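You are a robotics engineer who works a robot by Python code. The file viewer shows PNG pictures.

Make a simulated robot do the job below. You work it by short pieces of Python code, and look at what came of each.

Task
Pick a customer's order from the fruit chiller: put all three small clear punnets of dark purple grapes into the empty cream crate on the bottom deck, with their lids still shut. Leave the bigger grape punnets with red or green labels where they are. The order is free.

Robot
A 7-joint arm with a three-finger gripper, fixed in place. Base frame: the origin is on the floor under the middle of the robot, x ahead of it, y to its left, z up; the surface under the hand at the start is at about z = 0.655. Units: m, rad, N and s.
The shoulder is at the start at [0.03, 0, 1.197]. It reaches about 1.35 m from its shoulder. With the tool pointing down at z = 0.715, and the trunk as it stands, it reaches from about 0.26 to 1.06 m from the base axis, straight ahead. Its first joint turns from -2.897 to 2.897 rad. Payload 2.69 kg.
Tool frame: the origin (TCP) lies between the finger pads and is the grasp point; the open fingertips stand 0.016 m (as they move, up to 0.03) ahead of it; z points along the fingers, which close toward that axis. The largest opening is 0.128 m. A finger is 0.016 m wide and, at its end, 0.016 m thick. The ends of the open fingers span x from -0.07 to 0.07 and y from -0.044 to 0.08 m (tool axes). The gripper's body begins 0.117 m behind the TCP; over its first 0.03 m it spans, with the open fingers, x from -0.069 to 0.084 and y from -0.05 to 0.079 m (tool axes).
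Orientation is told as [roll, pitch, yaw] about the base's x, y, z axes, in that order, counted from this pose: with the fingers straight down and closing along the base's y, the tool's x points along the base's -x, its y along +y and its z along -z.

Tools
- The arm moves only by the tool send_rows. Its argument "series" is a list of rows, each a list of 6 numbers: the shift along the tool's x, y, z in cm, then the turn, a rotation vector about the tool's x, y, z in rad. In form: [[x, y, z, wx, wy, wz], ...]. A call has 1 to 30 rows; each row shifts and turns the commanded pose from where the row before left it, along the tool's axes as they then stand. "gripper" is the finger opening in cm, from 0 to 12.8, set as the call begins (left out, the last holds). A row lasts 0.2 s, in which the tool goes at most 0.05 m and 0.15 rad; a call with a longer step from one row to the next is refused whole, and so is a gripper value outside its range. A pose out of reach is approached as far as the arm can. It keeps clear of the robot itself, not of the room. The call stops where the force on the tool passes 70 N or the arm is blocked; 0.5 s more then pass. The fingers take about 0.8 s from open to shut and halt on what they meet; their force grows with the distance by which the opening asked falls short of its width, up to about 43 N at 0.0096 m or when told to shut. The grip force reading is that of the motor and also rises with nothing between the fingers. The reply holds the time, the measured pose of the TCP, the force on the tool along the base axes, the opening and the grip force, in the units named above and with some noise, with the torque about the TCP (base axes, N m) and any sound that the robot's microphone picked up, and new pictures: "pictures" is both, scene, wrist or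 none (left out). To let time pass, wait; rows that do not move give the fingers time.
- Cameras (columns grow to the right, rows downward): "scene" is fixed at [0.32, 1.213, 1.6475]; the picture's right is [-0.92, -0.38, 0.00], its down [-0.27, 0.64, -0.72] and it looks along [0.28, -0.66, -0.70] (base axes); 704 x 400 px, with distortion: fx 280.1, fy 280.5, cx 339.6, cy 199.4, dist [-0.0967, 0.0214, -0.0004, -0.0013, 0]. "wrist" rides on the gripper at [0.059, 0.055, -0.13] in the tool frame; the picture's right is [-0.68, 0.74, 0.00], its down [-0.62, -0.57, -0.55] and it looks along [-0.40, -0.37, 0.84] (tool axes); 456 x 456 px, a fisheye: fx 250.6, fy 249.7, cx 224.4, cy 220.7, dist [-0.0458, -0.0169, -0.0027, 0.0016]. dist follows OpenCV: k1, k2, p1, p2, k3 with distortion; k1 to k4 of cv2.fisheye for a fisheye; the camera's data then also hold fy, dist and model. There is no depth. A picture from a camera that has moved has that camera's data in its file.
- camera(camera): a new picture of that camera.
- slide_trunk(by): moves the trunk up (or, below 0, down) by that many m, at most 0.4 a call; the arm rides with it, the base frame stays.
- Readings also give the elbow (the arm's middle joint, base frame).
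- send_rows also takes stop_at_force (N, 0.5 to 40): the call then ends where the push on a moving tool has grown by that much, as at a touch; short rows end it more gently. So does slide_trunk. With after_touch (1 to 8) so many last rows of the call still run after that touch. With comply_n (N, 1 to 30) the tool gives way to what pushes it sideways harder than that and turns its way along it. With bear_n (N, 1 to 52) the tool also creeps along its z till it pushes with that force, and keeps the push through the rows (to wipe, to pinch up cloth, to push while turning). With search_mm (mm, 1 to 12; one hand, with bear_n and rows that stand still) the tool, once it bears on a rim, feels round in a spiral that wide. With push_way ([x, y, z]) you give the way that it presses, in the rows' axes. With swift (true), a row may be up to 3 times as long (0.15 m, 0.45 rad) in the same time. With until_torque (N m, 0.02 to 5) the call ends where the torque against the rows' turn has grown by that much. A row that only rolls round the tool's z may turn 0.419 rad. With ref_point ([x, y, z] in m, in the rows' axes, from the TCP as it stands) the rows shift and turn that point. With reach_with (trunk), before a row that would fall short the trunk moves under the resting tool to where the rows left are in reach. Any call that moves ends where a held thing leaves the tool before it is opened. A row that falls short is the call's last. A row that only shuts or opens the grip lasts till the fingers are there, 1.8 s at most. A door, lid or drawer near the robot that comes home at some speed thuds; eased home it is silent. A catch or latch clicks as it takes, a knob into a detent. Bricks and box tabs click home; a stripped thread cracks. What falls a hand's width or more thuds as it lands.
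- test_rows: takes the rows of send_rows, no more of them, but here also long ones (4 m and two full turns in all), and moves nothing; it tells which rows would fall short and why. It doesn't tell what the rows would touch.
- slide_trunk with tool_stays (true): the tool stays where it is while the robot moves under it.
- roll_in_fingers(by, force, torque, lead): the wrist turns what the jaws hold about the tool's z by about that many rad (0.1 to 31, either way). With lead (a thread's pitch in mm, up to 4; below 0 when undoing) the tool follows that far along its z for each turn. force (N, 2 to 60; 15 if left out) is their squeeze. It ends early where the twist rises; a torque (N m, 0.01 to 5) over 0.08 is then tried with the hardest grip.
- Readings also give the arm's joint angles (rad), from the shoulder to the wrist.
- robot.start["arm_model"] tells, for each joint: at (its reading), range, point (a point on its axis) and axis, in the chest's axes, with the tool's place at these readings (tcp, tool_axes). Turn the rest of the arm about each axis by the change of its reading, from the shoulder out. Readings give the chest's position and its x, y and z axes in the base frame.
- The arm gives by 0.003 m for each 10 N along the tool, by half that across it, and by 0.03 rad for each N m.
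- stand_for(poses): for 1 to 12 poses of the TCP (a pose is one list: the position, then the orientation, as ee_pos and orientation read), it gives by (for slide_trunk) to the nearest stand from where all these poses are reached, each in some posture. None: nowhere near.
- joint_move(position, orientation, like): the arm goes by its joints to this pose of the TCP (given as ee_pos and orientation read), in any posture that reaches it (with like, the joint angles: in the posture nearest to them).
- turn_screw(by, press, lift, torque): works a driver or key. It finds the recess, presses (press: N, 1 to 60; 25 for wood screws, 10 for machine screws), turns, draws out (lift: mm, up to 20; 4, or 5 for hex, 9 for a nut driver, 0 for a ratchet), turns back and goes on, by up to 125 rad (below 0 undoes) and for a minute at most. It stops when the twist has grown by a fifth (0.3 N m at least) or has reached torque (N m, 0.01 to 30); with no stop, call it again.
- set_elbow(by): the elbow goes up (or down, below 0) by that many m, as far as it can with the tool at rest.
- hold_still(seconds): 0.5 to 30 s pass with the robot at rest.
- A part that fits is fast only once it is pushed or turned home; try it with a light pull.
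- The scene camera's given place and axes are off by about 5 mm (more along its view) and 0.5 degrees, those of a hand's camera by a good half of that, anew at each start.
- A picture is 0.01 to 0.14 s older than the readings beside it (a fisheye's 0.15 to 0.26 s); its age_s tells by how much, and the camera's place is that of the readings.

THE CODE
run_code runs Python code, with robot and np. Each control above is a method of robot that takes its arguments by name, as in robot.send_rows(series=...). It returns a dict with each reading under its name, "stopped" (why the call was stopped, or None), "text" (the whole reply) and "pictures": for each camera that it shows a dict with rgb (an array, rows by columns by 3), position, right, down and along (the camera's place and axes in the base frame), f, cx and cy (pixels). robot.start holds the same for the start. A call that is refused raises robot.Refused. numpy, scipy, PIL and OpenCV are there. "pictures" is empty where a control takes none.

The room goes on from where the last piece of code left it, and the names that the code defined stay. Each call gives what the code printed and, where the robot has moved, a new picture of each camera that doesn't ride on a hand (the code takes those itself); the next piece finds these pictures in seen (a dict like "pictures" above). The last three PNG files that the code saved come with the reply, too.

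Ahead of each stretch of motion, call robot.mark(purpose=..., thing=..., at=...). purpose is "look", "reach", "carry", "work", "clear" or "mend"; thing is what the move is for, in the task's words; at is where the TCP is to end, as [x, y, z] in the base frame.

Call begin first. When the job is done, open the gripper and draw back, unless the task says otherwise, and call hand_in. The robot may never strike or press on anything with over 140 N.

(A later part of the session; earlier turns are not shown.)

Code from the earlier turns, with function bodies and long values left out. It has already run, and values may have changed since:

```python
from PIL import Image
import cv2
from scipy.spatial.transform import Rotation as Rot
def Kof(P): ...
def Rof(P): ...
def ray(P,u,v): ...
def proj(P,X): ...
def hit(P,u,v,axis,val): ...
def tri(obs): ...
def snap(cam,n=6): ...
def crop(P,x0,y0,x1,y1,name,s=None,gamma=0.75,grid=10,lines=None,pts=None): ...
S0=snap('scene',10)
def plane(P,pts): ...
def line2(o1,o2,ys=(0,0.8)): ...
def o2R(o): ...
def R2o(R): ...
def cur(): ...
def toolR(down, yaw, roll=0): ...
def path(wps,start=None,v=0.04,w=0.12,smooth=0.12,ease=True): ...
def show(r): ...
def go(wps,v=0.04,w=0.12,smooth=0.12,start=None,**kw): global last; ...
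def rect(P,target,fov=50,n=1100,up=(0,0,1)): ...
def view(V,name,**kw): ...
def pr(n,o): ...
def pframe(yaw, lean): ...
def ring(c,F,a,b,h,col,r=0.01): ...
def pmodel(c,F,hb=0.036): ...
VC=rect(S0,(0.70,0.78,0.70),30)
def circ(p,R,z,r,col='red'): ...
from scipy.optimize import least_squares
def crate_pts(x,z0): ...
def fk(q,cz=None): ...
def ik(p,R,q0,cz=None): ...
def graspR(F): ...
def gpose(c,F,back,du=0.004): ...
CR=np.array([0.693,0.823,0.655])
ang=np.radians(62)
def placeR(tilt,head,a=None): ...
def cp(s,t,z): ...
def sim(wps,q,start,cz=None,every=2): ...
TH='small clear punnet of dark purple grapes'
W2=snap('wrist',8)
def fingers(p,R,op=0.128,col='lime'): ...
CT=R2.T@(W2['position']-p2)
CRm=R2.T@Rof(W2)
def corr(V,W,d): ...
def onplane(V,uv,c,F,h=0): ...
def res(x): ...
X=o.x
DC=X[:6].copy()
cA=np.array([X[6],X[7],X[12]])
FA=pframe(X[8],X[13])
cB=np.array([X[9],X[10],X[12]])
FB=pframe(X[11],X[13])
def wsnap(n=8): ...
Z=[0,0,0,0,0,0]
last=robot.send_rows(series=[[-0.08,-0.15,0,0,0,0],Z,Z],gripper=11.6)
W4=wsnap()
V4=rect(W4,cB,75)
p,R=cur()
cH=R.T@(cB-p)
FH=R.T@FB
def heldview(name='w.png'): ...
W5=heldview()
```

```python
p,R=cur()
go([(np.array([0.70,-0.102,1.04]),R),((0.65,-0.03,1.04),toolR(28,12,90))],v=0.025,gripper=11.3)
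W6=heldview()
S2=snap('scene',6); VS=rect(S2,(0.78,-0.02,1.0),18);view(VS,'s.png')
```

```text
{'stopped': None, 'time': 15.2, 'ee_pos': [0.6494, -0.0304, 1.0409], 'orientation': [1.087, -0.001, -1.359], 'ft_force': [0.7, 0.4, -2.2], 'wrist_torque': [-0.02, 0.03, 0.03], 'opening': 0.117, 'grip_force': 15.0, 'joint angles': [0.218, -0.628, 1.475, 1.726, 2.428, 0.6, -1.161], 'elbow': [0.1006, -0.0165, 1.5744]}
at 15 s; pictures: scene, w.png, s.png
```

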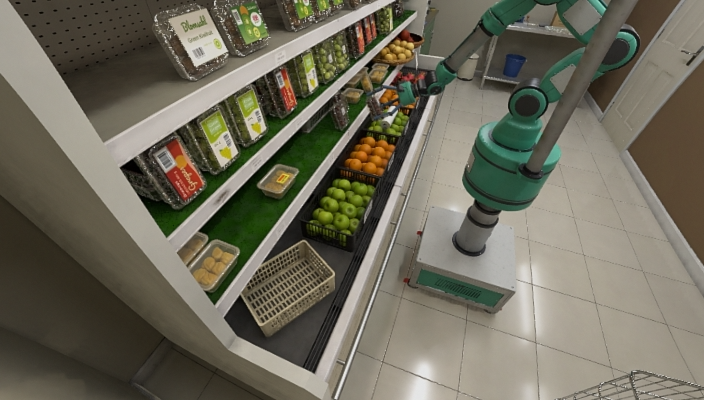

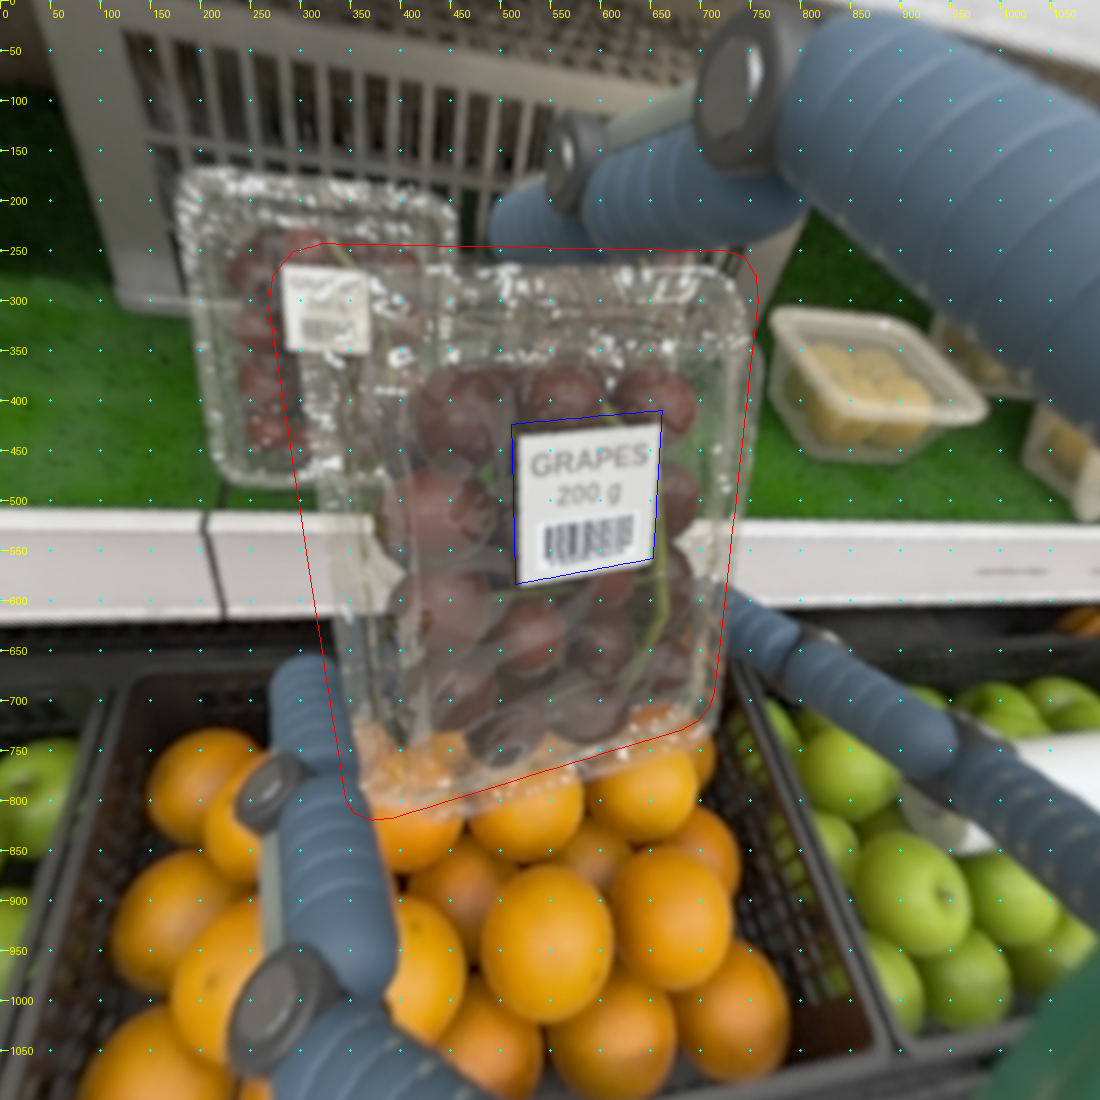

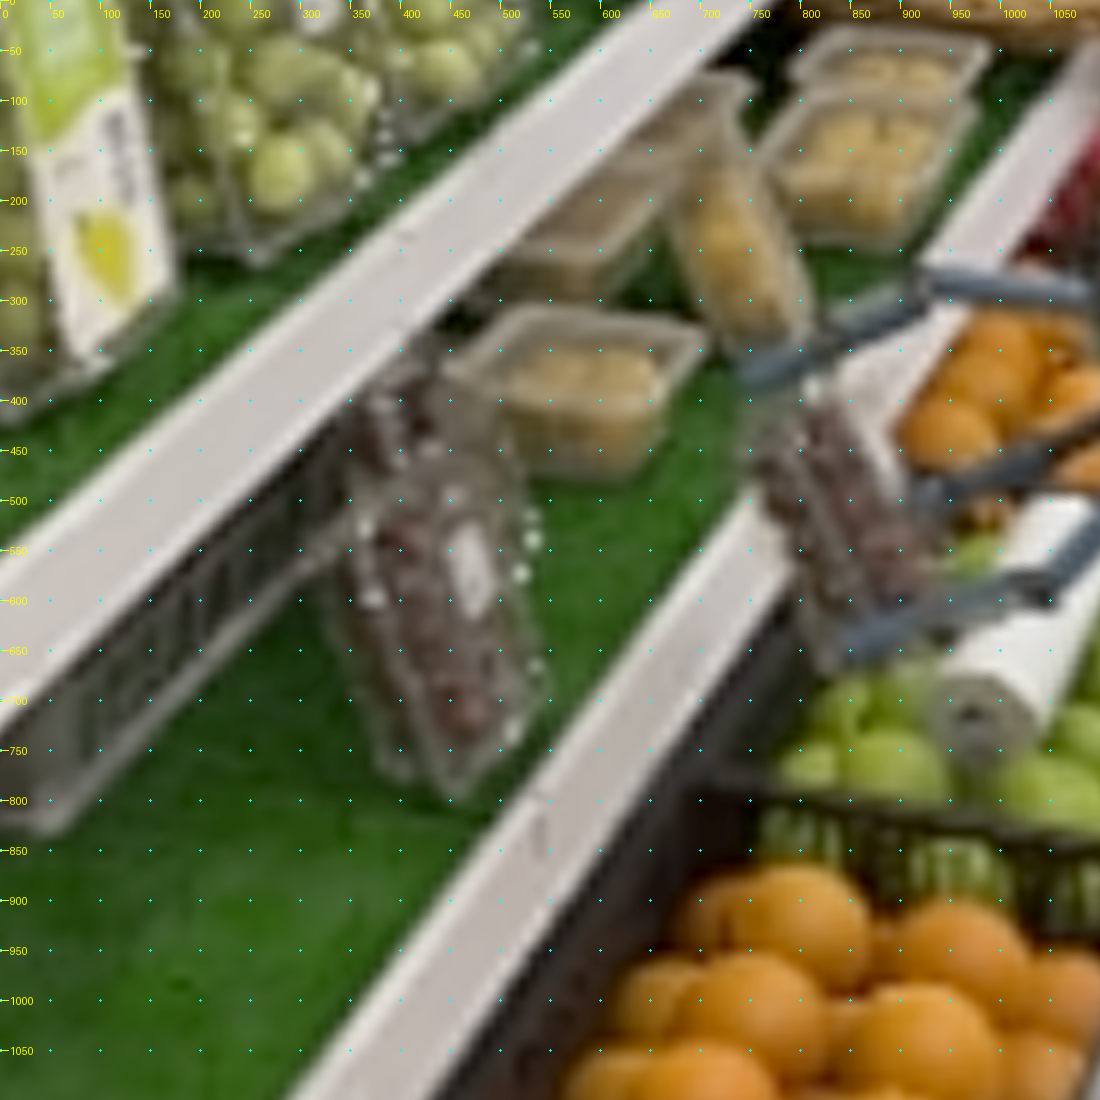

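```python
WTc=dict(W2);WTc['position']=CT+DC[:3]
Rc=Rot.from_rotvec(DC[3:]).as_matrix()@CRm
WTc['right'],WTc['down'],WTc['along']=Rc.T
def tview(W,fov=80):
    Q=dict(WTc);Q['rgb']=W['rgb'];return rect(Q,(0,0,0),fov,up=(0,1,0))
def labelpose(W):
    V=tview(W); g=V['rgb'].min(2)
    thr=0.5*(np.percentile(g[430:600,500:680],85)+np.percentile(g[380:650,450:720],35))
    m=(g>thr).astype(np.uint8); m=cv2.morphologyEx(m,cv2.MORPH_OPEN,np.ones((5,5)))
    cs,_=cv2.findContours(m,cv2.RETR_EXTERNAL,cv2.CHAIN_APPROX_NONE)
    c=max(cs,key=lambda c:cv2.pointPolygonTest(c,(590.,500.),True))
    mm=np.zeros_like(m);cv2.drawContours(mm,[c],0,1,-1);mm=cv2.morphologyEx(mm,cv2.MORPH_OPEN,np.ones((31,31)))
    M=cv2.moments(mm);return M['m10']/M['m00'],M['m01']/M['m00'],np.sqrt(M['m00']),np.sqrt(12*M['mu20']/M['m00']),np.sqrt(12*M['mu02']/M['m00'])
for W in (W4,W5,W6): print(np.round(labelpose(W),1))
Image.fromarray(np.concatenate([tview(W)['rgb'][150:900,230:830] for W in (W4,W5,W6)],1)).save('w.png')
```

```text
[584.9 500.7 141.4 137.  146.9]
[582.5 504.9 139.4 135.4 144.3]
[581.2 507.4 138.4 134.4 143.3]
at 15 s; pictures: w.png
```

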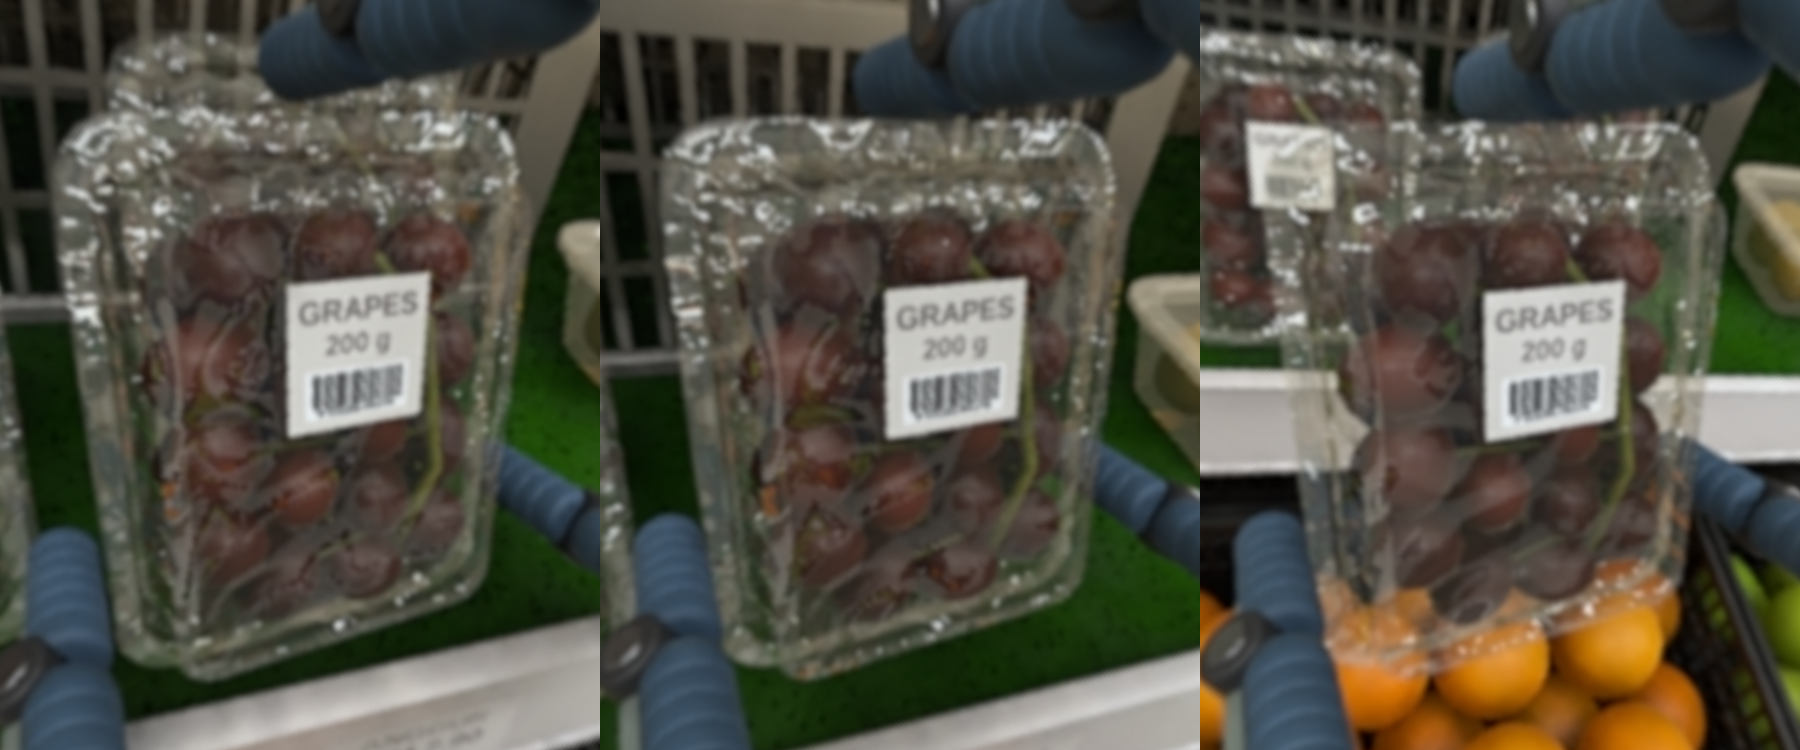

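```python
print([hit(S0,u,v,2,0.885) for u,v in [(223.5,316.5),(290.5,220),(346.5,144)]])
print([hit(S0,u,v,2,0.943) for u,v in [(214,305),(277,220),(335.5,144)]])
def handspheres(op=0.118,held=True):
    S=[];Rr=op/2+0.008
    for a in np.radians([90,210,330]):
        e=np.array([np.cos(a),np.sin(a),0])
        for z in np.arange(0.012,-0.016,-0.007): S.append([*(e*Rr+[0,0,z]),0.008,0])
        for z in np.arange(-0.018,-0.066,-0.008): S.append([*(e*(Rr+0.004)+[0,0,z]),0.011,1])
        for t in np.linspace(0,1,7): S.append([*(e*((Rr+0.004)*(1-t)+0.04*t)+[0,0,-0.063-0.055*t]),0.010,2])
    for z,r,k in [(-0.125,.05,3),(-0.14,.05,3),(-0.155,.05,3),(-0.172,.05,3),(-0.2,.04,4),(-0.22,.04,4),(-0.24,.045,4)]:
        for a in np.linspace(0,2*np.pi,20,endpoint=False): S.append([(r-.01)*np.cos(a),(r-.01)*np.sin(a),z,.01,k])
    S+= [[0.062,0.058,-0.138,0.025,5],[-0.052,0,-0.14,0.02,6],[0,0,-0.28,0.06,7]]
    if held:
        for l in ring(cH,FH,.05,.063,0,'')+ring(cH,FH,.039,.051,-0.036,''): S.append([*l[0],0,8])
    return np.array(S)
def boxd(P,lo,hi):
    d=np.maximum(np.array(lo)-P,P-np.array(hi)); return np.linalg.norm(np.maximum(d,0),axis=1)+np.minimum(d.max(1),0)
CL,CW,CHt=0.151,0.10,0.121
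def clear(p,R,op=0.118,held=True):
    S=handspheres(op,held);P=p+S[:,:3]@R.T;out={}
    Pc=(P-CR)@Rot.from_euler('z',ang).as_matrix()
    D={'rail1':boxd(P,(0.742,-2,0.885),(0.76,2,0.943)),'shelf1':boxd(P,(0.76,-2,0.885),(1.3,2,0.926)),'rail2':boxd(P,(0.803,-2,1.129),(1.3,2,1.18)),
       'crate':np.min([boxd(Pc,(CL-.008,-CW,0),(CL,CW,CHt)),boxd(Pc,(-CL,-CW,0),(-CL+.008,CW,CHt)),boxd(Pc,(-CL,CW-.008,0),(CL,CW,CHt)),boxd(Pc,(-CL,-CW,0),(CL,-CW+.008,CHt))],0),
       'floor':Pc[:,2]-0.005}
    for k,d in D.items():
        d=d-S[:,3];i=d.argmin()
        if d[i]<0.05: out[k]=(round(float(d[i]),3),int(S[i,4]))
    return out
def check(wps,start=None,op=0.118,held=True,**kw):
    rows,poses=path(wps,start,**kw)
    for i,(p,R) in enumerate(poses): print(i,np.round(p,3),clear(p,R,op,held))
    return rows
RP=placeR(19,218)
wp=[((0.62,0.36,1.0),toolR(40,50,90)),(cp(-0.075,0.025,0.89),RP)]
rows=check(wp);print(robot.test_rows(series=rows)['text'])
check([(cp(0.0,0.005,0.80),RP),(cp(0.058,-0.004,0.707),RP)],start=wp[-1],v=0.02)
print(ik(cp(0.058,-0.004,0.707),RP,np.array([-0.9,1.5,-0.1,0.6,0,0.8,-0.1])))
```

```text
[array([0.7401, 1.0472, 0.885 ]), array([0.7449, 0.658 , 0.885 ]), array([0.74  , 0.1171, 0.885 ])]
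[array([0.7517, 1.0449, 0.943 ]), array([0.7547, 0.7179, 0.943 ]), array([0.7542, 0.2198, 0.943 ])]
0 [ 0.648 -0.011  1.039] {}
1 [0.645 0.028 1.035] {}
2 [0.642 0.067 1.031] {}
3 [0.639 0.105 1.027] {}
4 [0.636 0.144 1.023] {}
5 [0.633 0.183 1.019] {}
6 [0.63  0.222 1.014] {}
7 [0.627 0.26  1.01 ] {}
8 [0.625 0.299 1.006] {}
9 [0.622 0.338 1.002] {}
10 [0.621 0.371 0.997] {}
11 [0.621 0.397 0.99 ] {}
12 [0.622 0.422 0.983] {}
13 [0.623 0.448 0.976] {}
14 [0.624 0.474 0.969] {}
15 [0.625 0.499 0.962] {'rail1': (0.049, 0)}
16 [0.626 0.525 0.956] {'rail1': (0.045, 0)}
17 [0.627 0.551 0.949] {'rail1': (0.041, 0)}
18 [0.628 0.576 0.942] {'rail1': (0.039, 0)}
19 [0.629 0.602 0.935] {'rail1': (0.037, 0)}
20 [0.63  0.627 0.928] {'rail1': (0.036, 0)}
21 [0.631 0.653 0.921] {'rail1': (0.035, 0)}
22 [0.632 0.679 0.914] {'rail1': (0.036, 0)}
23 [0.633 0.704 0.907] {'rail1': (0.034, 8)}
24 [0.634 0.73  0.9  ] {'rail1': (0.032, 8)}
25 [0.635 0.756 0.893] {'rail1': (0.032, 8)}
26 [0.636 0.769 0.89 ] {'rail1': (0.032, 8)}
every row is in reach
0 [0.64  0.773 0.883] {'rail1': (0.028, 8), 'shelf1': (0.046, 8)}
1 [0.648 0.782 0.868] {'rail1': (0.019, 8), 'shelf1': (0.037, 8)}
2 [0.657 0.791 0.854] {'rail1': (0.014, 8), 'shelf1': (0.03, 8), 'crate': (0.044, 8)}
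3 [0.665 0.8   0.839] {'rail1': (0.014, 1), 'shelf1': (0.031, 8), 'crate': (0.037, 0)}
4 [0.674 0.81  0.825] {'rail1': (0.009, 1), 'shelf1': (0.027, 1), 'crate': (0.025, 0)}
5 [0.682 0.819 0.811] {'rail1': (0.005, 1), 'shelf1': (0.022, 1), 'crate': (0.016, 0)}
6 [0.69  0.827 0.796] {'rail1': (0.003, 2), 'shelf1': (0.019, 1), 'crate': (0.014, 0)}
7 [0.696 0.836 0.78 ] {'rail1': (0.009, 2), 'shelf1': (0.022, 2), 'crate': (0.009, 1)}
8 [0.702 0.844 0.763] {'rail1': (0.016, 2), 'shelf1': (0.029, 2), 'crate': (0.006, 1)}
9 [0.709 0.852 0.747] {'rail1': (0.019, 3), 'shelf1': (0.035, 2), 'crate': (0.005, 1), 'floor': (0.038, 8)}
10 [0.715 0.86  0.731] {'rail1': (0.017, 3), 'shelf1': (0.034, 3), 'crate': (0.005, 1), 'floor': (0.022, 8)}
11 [0.721 0.868 0.715] {'rail1': (0.016, 3), 'shelf1': (0.033, 3), 'crate': (0.006, 1), 'floor': (0.005, 8)}
12 [0.724 0.872 0.707] {'rail1': (0.015, 3), 'shelf1': (0.032, 3), 'crate': (0.007, 1), 'floor': (-0.003, 8)}
(array([-0.9196,  1.6056, -0.0919,  0.532 , -0.1177,  0.7782, -0.0919]), np.float64(1.961858497100736e-05))
at 15 s; pictures: scene
```

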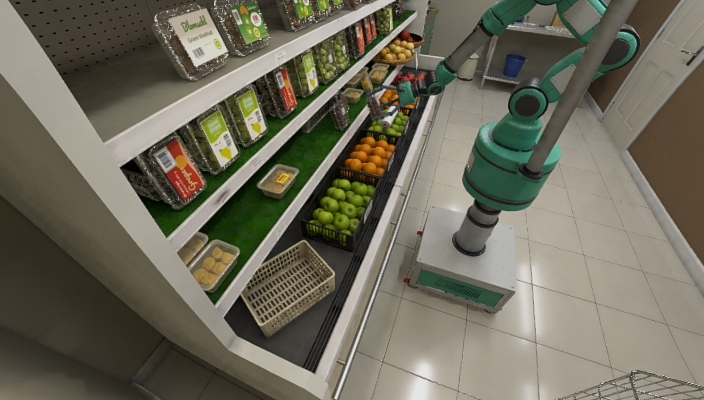

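```python
go(wp,w=0.135)
W7=wsnap();print(np.round(labelpose(W7),1))
def cratelines():
    top,bot=crate_pts([CR[0],CR[1],ang,CL,CW,CHt,0.005],CR[2])
    return [(top[i],top[(i+1)%4],'red') for i in range(4)]+[(bot[i],bot[(i+1)%4],'blue') for i in range(4)]+[((0.742,0.5,0.885),(0.742,1.05,0.885),'lime')]
V7=rect(W7,(0.70,0.82,0.75),80,up=(np.cos(ang),np.sin(ang),0));view(V7,'w.png',lines=cratelines())
```

```text
{'stopped': None, 'time': 20.7, 'ee_pos': [0.6353, 0.7687, 0.8881], 'orientation': [-0.136, -0.306, 1.105], 'ft_force': [-0.2, -0.1, -2.7], 'wrist_torque': [0.0, 0.0, 0.0], 'opening': 0.117, 'grip_force': 14.8, 'joint angles': [-0.927, 0.963, 0.058, 1.297, -0.171, 0.504, -0.017], 'elbow': [0.323, 0.3867, 1.4651]}
[581.1 506.7 138.3 134.5 142.6]
at 21 s; pictures: scene, w.png
```

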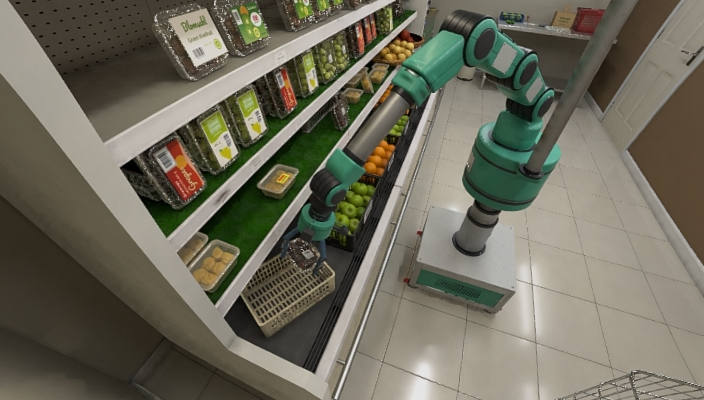

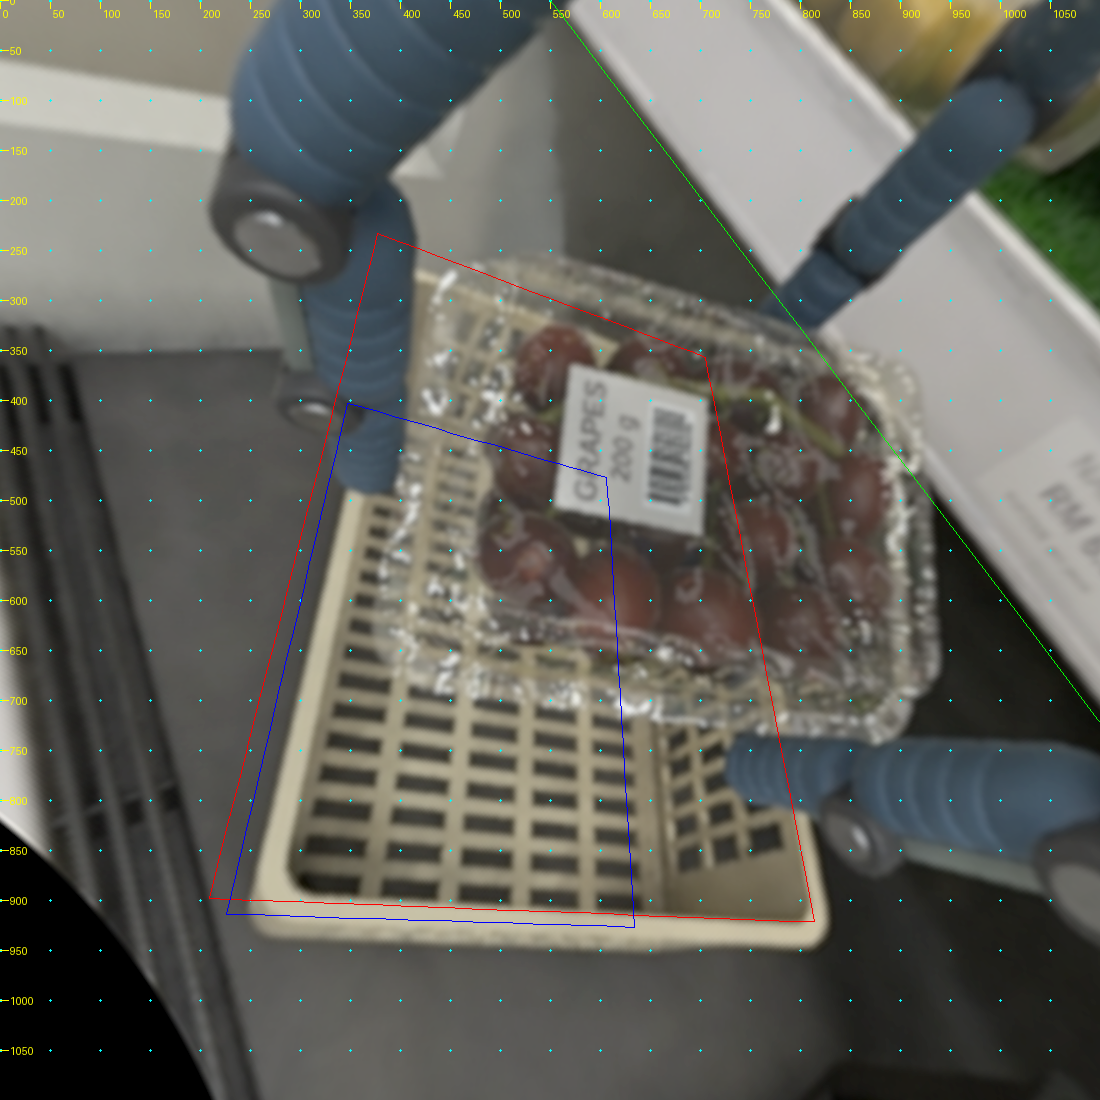

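```python
S3=snap('scene',6);p,R=cur()
lab=p+R@(cH+FH@[0,X[16],X[17]-0.003])
VC3=rect(S3,(0.70,0.78,0.70),30)
def dl(V,a,b,uv):
    q=proj(V,[a,b]);n=q[1]-q[0];n=np.array([n[1],-n[0]])/np.linalg.norm(n);return (np.array(uv)-q[0])@n
def res(x):
    top,bot=crate_pts(x[:7],x[7]);Q=dict(VC);Q['position']=VC['position']+x[8:11]
    return np.r_[(proj(Q,top[:3]+bot[:3])-np.array([(270,808),(865,605),(710,298),(297,893),(828,710),(688,440)])).ravel()/3,
      (proj(V7,top[1:3])-np.array([(243,920),(835,952)])).ravel()/3,dl(V7,top[0],top[1],[(342,495),(290,730)])/3,dl(V7,top[2],top[3],[(815,835)])/3,dl(V7,top[0],top[3],[(415,270),(520,310)])/4,
      dl(V7,bot[1],bot[2],[(280,940),(500,947)])/3,x[8:11]/0.006]
o=least_squares(res,[0.7,0.8,1.09,0.155,0.1,0.12,0.005,0.65,0,0,0]);print(o.x,np.degrees(o.x[2]),o.fun)
CR=np.array([o.x[0],o.x[1],o.x[7]]);ang=o.x[2];CL,CW,CHt=o.x[3:6]
view(V7,'w.png',lines=cratelines());view(VC3,'s.png',lines=cratelines(),pts=[lab])
print('seam',tri([(VC,795,822),(V7,168,797)]))
```

```text
[ 0.7048  0.8124  1.0706  0.154   0.1035  0.124   0.0036  0.6411  0.0047
 -0.003   0.0037] 61.34156778026309 [-0.6954 -1.5915  0.1722  0.9188 -1.0277  0.061   1.1547  0.1582 -0.2656
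  2.1267  0.6918 -1.9658  0.133   2.2    -0.3203 -0.9387 -0.7806  0.1919
 -1.0899 -0.9676 -1.0793 -0.9291 -0.7789  0.7892 -0.503   0.615 ]
seam (array([0.5234, 0.7939, 0.635 ]), [array([-14.1,  -6.3]), array([-18.6,  12.4])])
at 21 s; pictures: w.png, s.png
```

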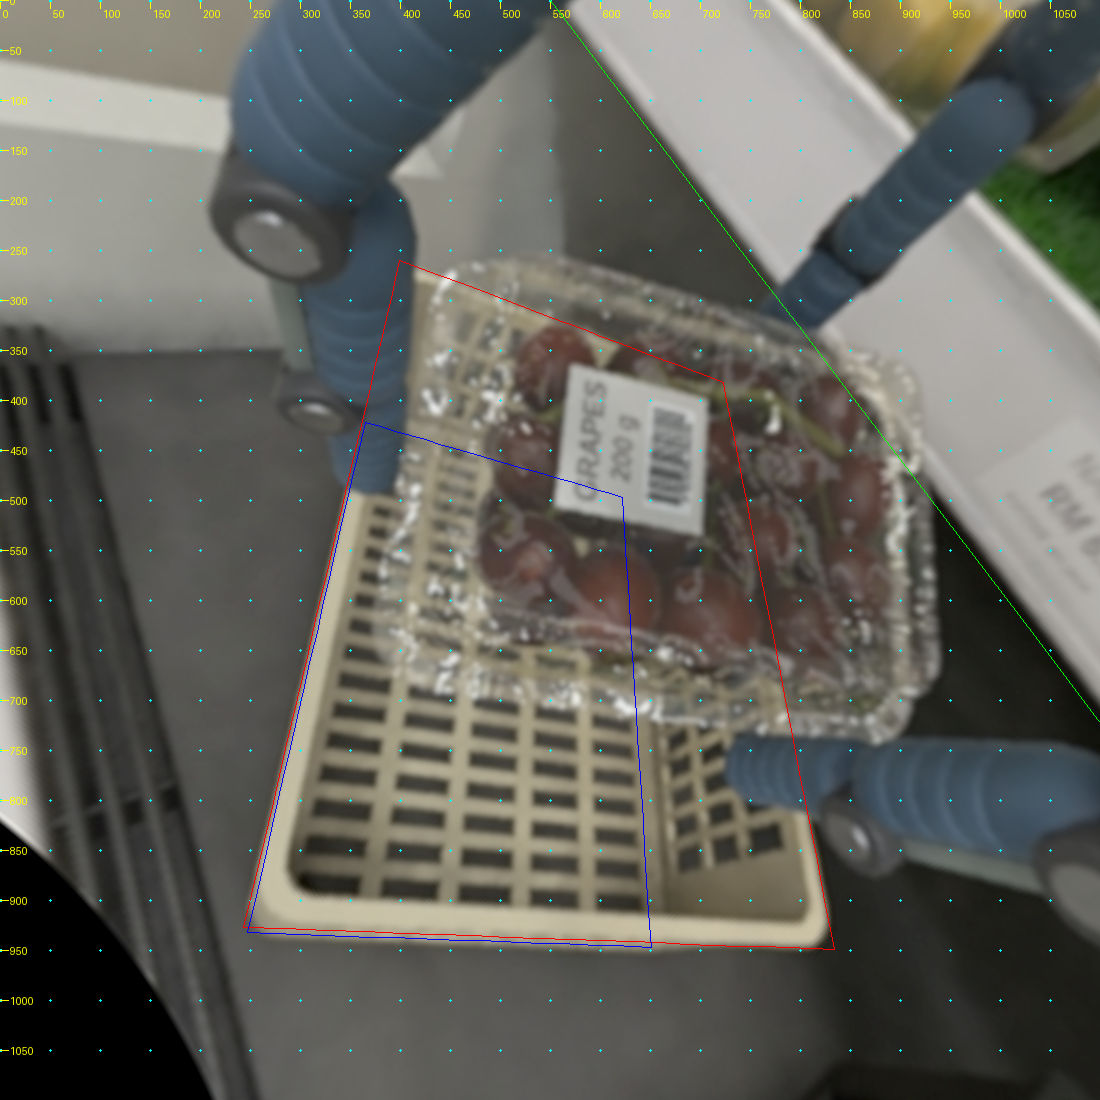

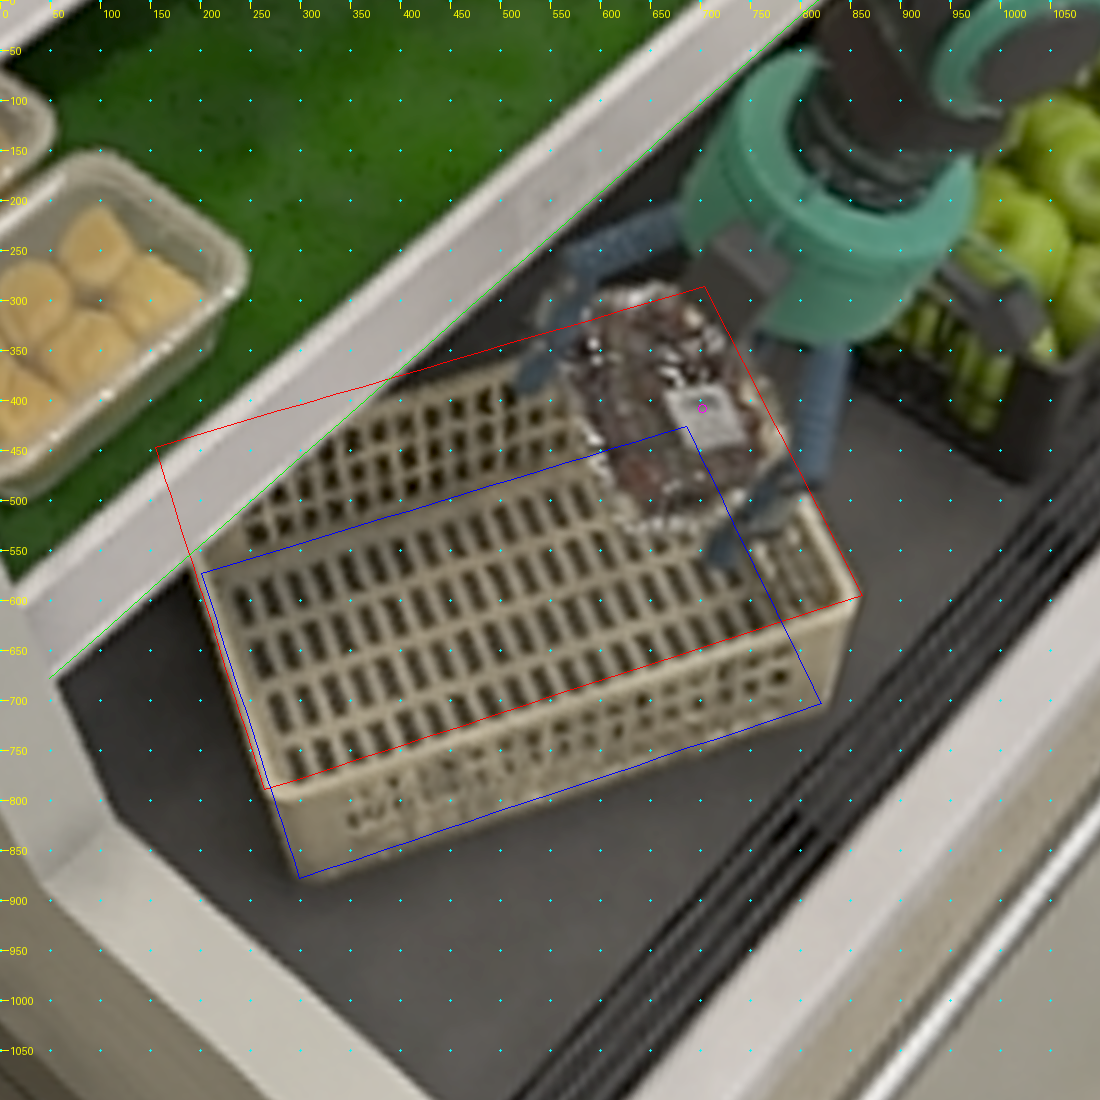

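```python
def clear(p,R,op=0.118,held=True,lim=0.05):
    S=HS.get((op,held))
    if S is None: S=HS[(op,held)]=handspheres(op,held)
    P=p+S[:,:3]@R.T;out={};T=0.011
    Pc=(P-CR)@Rot.from_euler('z',ang).as_matrix()
    D={'rail1':boxd(P,(0.742,-2,0.885),(0.76,2,0.943)),'shelf1':boxd(P,(0.76,-2,0.885),(1.3,2,0.928)),'rail2':boxd(P,(0.803,-2,1.129),(1.3,2,1.18)),
       'crate':np.min([boxd(Pc,(CL-T,-CW,0),(CL,CW,CHt)),boxd(Pc,(-CL,-CW,0),(-CL+T,CW,CHt)),boxd(Pc,(-CL,CW-T,0),(CL,CW,CHt)),boxd(Pc,(-CL,-CW,0),(CL,-CW+T,CHt))],0),
       'floor':Pc[:,2]-0.005}
    for k,d in D.items():
        d=d-S[:,3];i=d.argmin()
        if d[i]<lim: out[k]=(round(float(d[i]),3),int(S[i,4]))
    return out
HS={}; cH=cH+[0,-0.003,0.003]
for tilt,head in [(17,230),(19,218),(19,230),(21,230),(19,240),(22,238)]:
    R=placeR(tilt,head)
    for t in (-0.006,-0.012): print(tilt,head,t,clear(cp(0.056,t,0.697),R),clear(cp(0.056,t,0.697),R,0.128,False)['crate'])
RP=placeR(20,228)
wp=[(cp(-0.035,0.008,0.80),placeR(20,222)),(cp(0.02,-0.005,0.745),RP),(cp(0.052,-0.009,0.722),RP)]
rows=check(wp,v=0.02);print(robot.test_rows(series=rows)['text'])
print(ik(cp(0.057,-0.01,0.69),RP,np.array([-0.9,1.5,-0.1,0.6,0,0.8,-0.1])))
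```

```text
17 230 -0.006 {'rail1': (0.002, 7), 'shelf1': (0.012, 3), 'crate': (0.013, 1), 'floor': (0.002, 8)} (0.008, 1)
17 230 -0.012 {'rail1': (-0.003, 7), 'shelf1': (0.009, 3), 'crate': (0.012, 8), 'floor': (0.002, 8)} (0.014, 1)
19 218 -0.006 {'rail1': (0.008, 3), 'shelf1': (0.022, 3), 'crate': (0.01, 1), 'floor': (-0.001, 8)} (0.005, 1)
19 218 -0.012 {'rail1': (0.005, 3), 'shelf1': (0.018, 3), 'crate': (0.012, 8), 'floor': (-0.001, 8)} (0.011, 1)
19 230 -0.006 {'rail1': (0.005, 3), 'shelf1': (0.016, 3), 'crate': (0.013, 1), 'floor': (0.001, 8)} (0.008, 1)
19 230 -0.012 {'rail1': (0.001, 7), 'shelf1': (0.012, 3), 'crate': (0.012, 8), 'floor': (0.001, 8)} (0.014, 1)
21 230 -0.006 {'rail1': (0.008, 3), 'shelf1': (0.02, 3), 'crate': (0.013, 1), 'floor': (-0.0, 8)} (0.008, 1)
21 230 -0.012 {'rail1': (0.005, 3), 'shelf1': (0.015, 3), 'crate': (0.012, 8), 'floor': (-0.0, 8)} (0.014, 1)
19 240 -0.006 {'rail1': (-0.006, 7), 'shelf1': (0.011, 3), 'crate': (0.016, 1), 'floor': (0.002, 8)} (0.011, 1)
19 240 -0.012 {'rail1': (-0.011, 7), 'shelf1': (0.008, 3), 'crate': (0.012, 8), 'floor': (0.002, 8)} (0.016, 0)
22 238 -0.006 {'rail1': (0.002, 7), 'shelf1': (0.017, 3), 'crate': (0.015, 1), 'floor': (0.001, 8)} (0.01, 1)
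22 238 -0.012 {'rail1': (-0.003, 7), 'shelf1': (0.013, 3), 'crate': (0.012, 8), 'floor': (0.001, 8)} (0.016, 1)
0 [0.64  0.77  0.879] {'rail1': (0.025, 8), 'shelf1': (0.043, 8)}
1 [0.649 0.774 0.862] {'rail1': (0.016, 8), 'shelf1': (0.034, 8)}
2 [0.658 0.777 0.845] {'rail1': (0.02, 1), 'shelf1': (0.032, 8), 'crate': (0.041, 8)}
3 [0.667 0.78  0.827] {'rail1': (0.015, 1), 'shelf1': (0.032, 1), 'crate': (0.036, 0)}
4 [0.676 0.784 0.81 ] {'rail1': (0.011, 1), 'shelf1': (0.028, 1), 'crate': (0.022, 0)}
5 [0.685 0.79  0.794] {'rail1': (0.007, 2), 'shelf1': (0.023, 1), 'crate': (0.015, 0)}
6 [0.695 0.801 0.78 ] {'rail1': (0.009, 2), 'shelf1': (0.022, 2), 'crate': (0.015, 0)}
7 [0.704 0.812 0.766] {'rail1': (0.011, 2), 'shelf1': (0.024, 2), 'crate': (0.012, 1)}
8 [0.714 0.822 0.752] {'rail1': (0.009, 3), 'shelf1': (0.026, 2), 'crate': (0.013, 1)}
9 [0.723 0.834 0.739] {'rail1': (0.003, 3), 'shelf1': (0.02, 3), 'crate': (0.014, 1), 'floor': (0.042, 8)}
10 [0.733 0.847 0.728] {'rail1': (-0.004, 3), 'shelf1': (0.014, 3), 'crate': (0.015, 1), 'floor': (0.031, 8)}
11 [0.738 0.854 0.722] {'rail1': (-0.005, 3), 'shelf1': (0.011, 3), 'crate': (0.015, 8), 'floor': (0.025, 8)}
every row is in reach
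(array([-0.8824,  1.5988, -0.0752,  0.5598, -0.0233,  0.71  , -0.1732]), np.float64(7.303824452445361e-06))
at 21 s; pictures: scene
```

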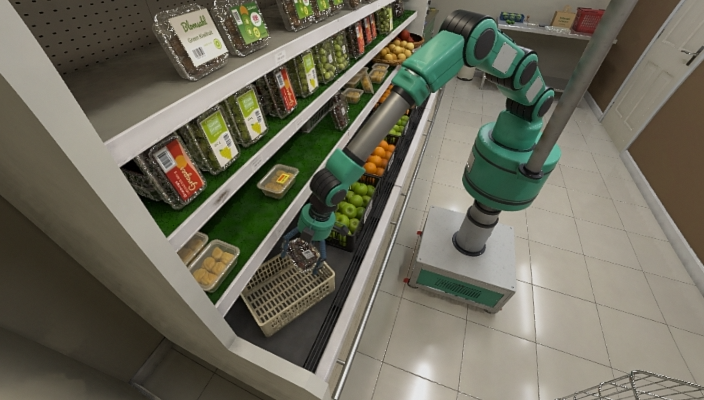

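```python
RP=placeR(23,220)
wp=[(cp(-0.05,0.008,0.795),placeR(21,214)),(cp(0.005,-0.003,0.742),RP),(cp(0.036,-0.006,0.724),RP)]
rows=check(wp,v=0.02);print(robot.test_rows(series=rows)['text'])
check([(cp(0.054,-0.007,0.708),RP),(cp(0.058,-0.008,0.69),RP)],start=wp[-1],v=0.008);
```

```text
0 [0.639 0.769 0.879] {'rail1': (0.026, 8), 'shelf1': (0.044, 8)}
1 [0.646 0.77  0.861] {'rail1': (0.018, 8), 'shelf1': (0.036, 8)}
2 [0.654 0.77  0.843] {'rail1': (0.023, 8), 'shelf1': (0.035, 8), 'crate': (0.039, 8)}
3 [0.661 0.771 0.825] {'rail1': (0.022, 1), 'shelf1': (0.039, 1), 'crate': (0.032, 0)}
4 [0.669 0.772 0.807] {'rail1': (0.021, 1), 'shelf1': (0.038, 1), 'crate': (0.018, 0)}
5 [0.677 0.776 0.791] {'rail1': (0.019, 1), 'shelf1': (0.035, 1), 'crate': (0.013, 0)}
6 [0.686 0.787 0.777] {'rail1': (0.019, 2), 'shelf1': (0.033, 2), 'crate': (0.012, 1)}
7 [0.695 0.797 0.764] {'rail1': (0.023, 2), 'shelf1': (0.035, 2), 'crate': (0.008, 1)}
8 [0.704 0.808 0.751] {'rail1': (0.026, 2), 'shelf1': (0.038, 2), 'crate': (0.009, 1)}
9 [0.713 0.82  0.739] {'rail1': (0.023, 3), 'shelf1': (0.04, 3), 'crate': (0.009, 1), 'floor': (0.039, 8)}
10 [0.723 0.834 0.729] {'rail1': (0.018, 3), 'shelf1': (0.034, 3), 'crate': (0.009, 1), 'floor': (0.029, 8)}
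11 [0.727 0.841 0.724] {'rail1': (0.014, 3), 'shelf1': (0.032, 3), 'crate': (0.009, 1), 'floor': (0.024, 8)}
every row is in reach
0 [0.729 0.843 0.722] {'rail1': (0.013, 3), 'shelf1': (0.031, 3), 'crate': (0.009, 1), 'floor': (0.021, 8)}
1 [0.732 0.848 0.717] {'rail1': (0.013, 3), 'shelf1': (0.029, 3), 'crate': (0.009, 1), 'floor': (0.017, 8)}
2 [0.734 0.852 0.712] {'rail1': (0.012, 3), 'shelf1': (0.028, 3), 'crate': (0.01, 1), 'floor': (0.012, 8)}
3 [0.737 0.856 0.707] {'rail1': (0.01, 3), 'shelf1': (0.028, 3), 'crate': (0.01, 1), 'floor': (0.007, 8)}
4 [0.738 0.858 0.7  ] {'rail1': (0.012, 3), 'shelf1': (0.028, 3), 'crate': (0.01, 1), 'floor': (0.0, 8)}
5 [0.739 0.859 0.693] {'rail1': (0.016, 3), 'shelf1': (0.03, 3), 'crate': (0.01, 5), 'floor': (-0.007, 8)}
6 [0.74  0.859 0.69 ] {'rail1': (0.019, 3), 'shelf1': (0.032, 3), 'crate': (0.008, 5), 'floor': (-0.01, 8)}
at 21 s; pictures: scene
```

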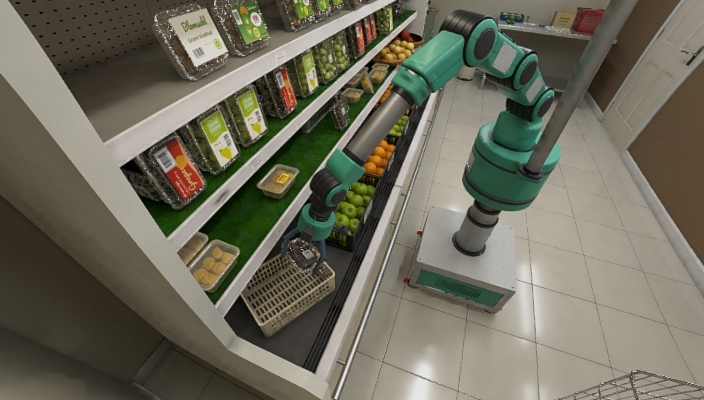

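```python
robot.mark(purpose='carry',thing=TH,at=list(map(float,cp(0.055,-0.007,0.70))))
go(wp,v=0.016)
W8=wsnap();print(np.round(labelpose(W8),1)); print(clear(*cur()))
V8=rect(W8,cp(0,0,0.68),95,up=(np.cos(ang),np.sin(ang),0));view(V8,'w.png',lines=cratelines())
view(rect(snap('scene',5),(0.70,0.80,0.78),32),'s.png')
```

```text
{'stopped': None, 'time': 24.2, 'ee_pos': [0.7275, 0.8395, 0.7247], 'orientation': [-0.159, -0.369, 1.099], 'ft_force': [-0.5, -0.8, -2.9], 'wrist_torque': [0.01, 0.02, -0.01], 'opening': 0.117, 'grip_force': 14.6, 'joint angles': [-0.899, 1.4, -0.002, 0.82, -0.168, 0.538, -0.044], 'elbow': [0.3733, 0.4322, 1.2542]}
[580.7 507.1 138.3 134.5 143.3]
{'rail1': (0.014, 3), 'shelf1': (0.031, 3), 'crate': (0.01, 1), 'floor': (0.024, 8)}
at 24 s; pictures: scene, w.png, s.png
```

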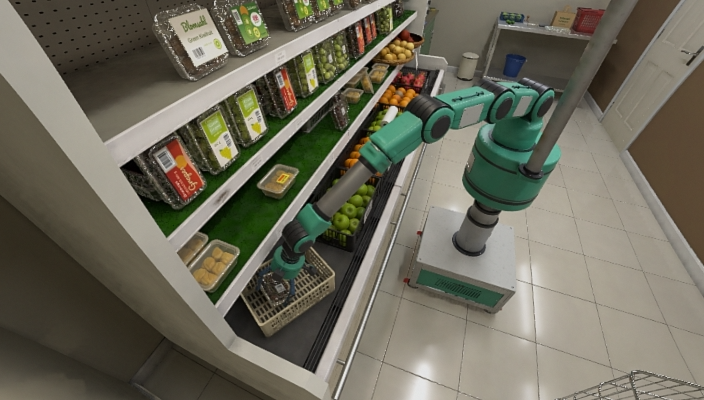

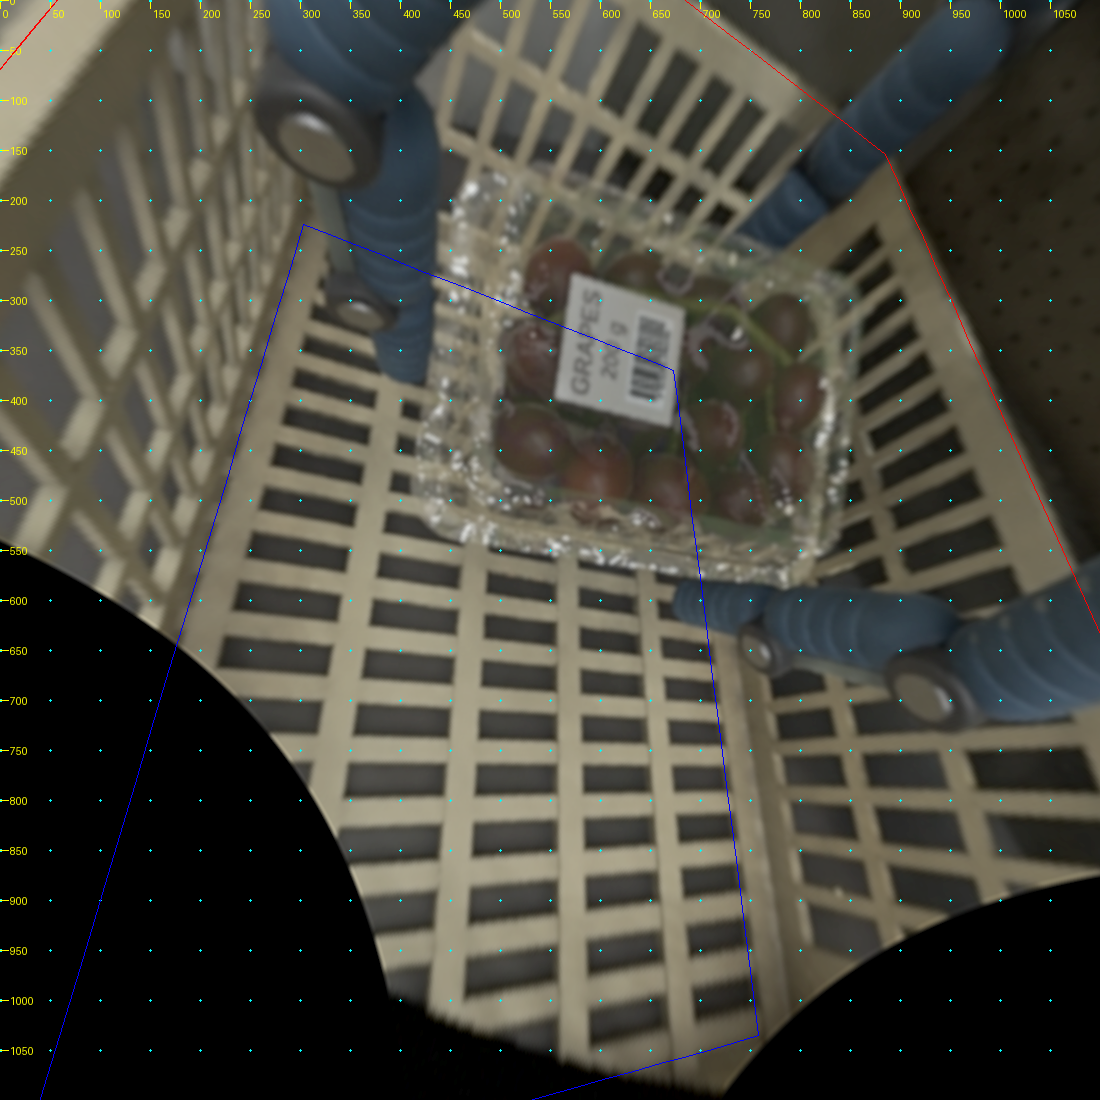

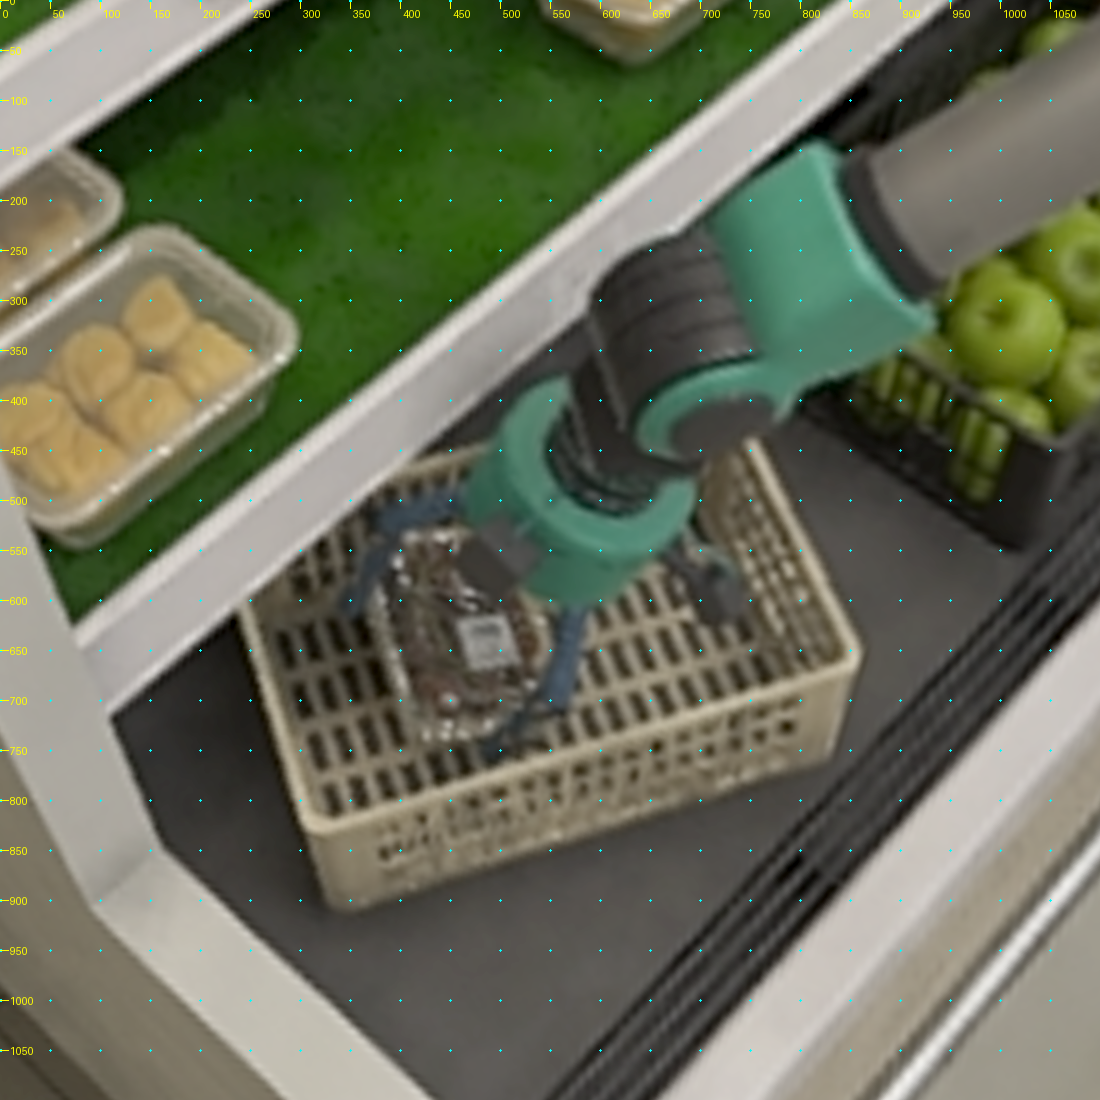

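```python
def ortho(W,z,s0=-0.16,s1=0.16,t0=-0.11,t1=0.11,res=0.0005):
    s,t=np.meshgrid(np.arange(s1,s0,-res),np.arange(t1,t0,-res),indexing='ij')
    P=np.stack([CR[0]+s*np.cos(ang)-t*np.sin(ang),CR[1]+s*np.sin(ang)+t*np.cos(ang),z+0*s],-1)
    q=proj(W,P.reshape(-1,3)).reshape(*s.shape,2).astype(np.float32)
    return cv2.remap(W['rgb'],q[...,0],q[...,1],cv2.INTER_CUBIC)
for z in np.arange(0.635,0.675,0.003):
    a=ortho(W7,z,-0.09,-0.035,-0.07,0.04).mean(2);b=ortho(W8,z,-0.09,-0.035,-0.07,0.04).mean(2)
    print(round(z,3),round(np.corrcoef(a.ravel(),b.ravel())[0,1],3))
Image.fromarray(np.concatenate([ortho(W,0.658) for W in (W7,W8,S0)],1)).save('w.png')
```

```text
0.635 0.003
0.638 0.19
0.641 0.386
0.644 0.584
0.647 0.764
0.65 0.885
0.653 0.912
0.656 0.824
0.659 0.633
0.662 0.386
0.665 0.133
0.668 -0.096
0.671 -0.27
0.674 -0.356
at 24 s; pictures: w.png
```

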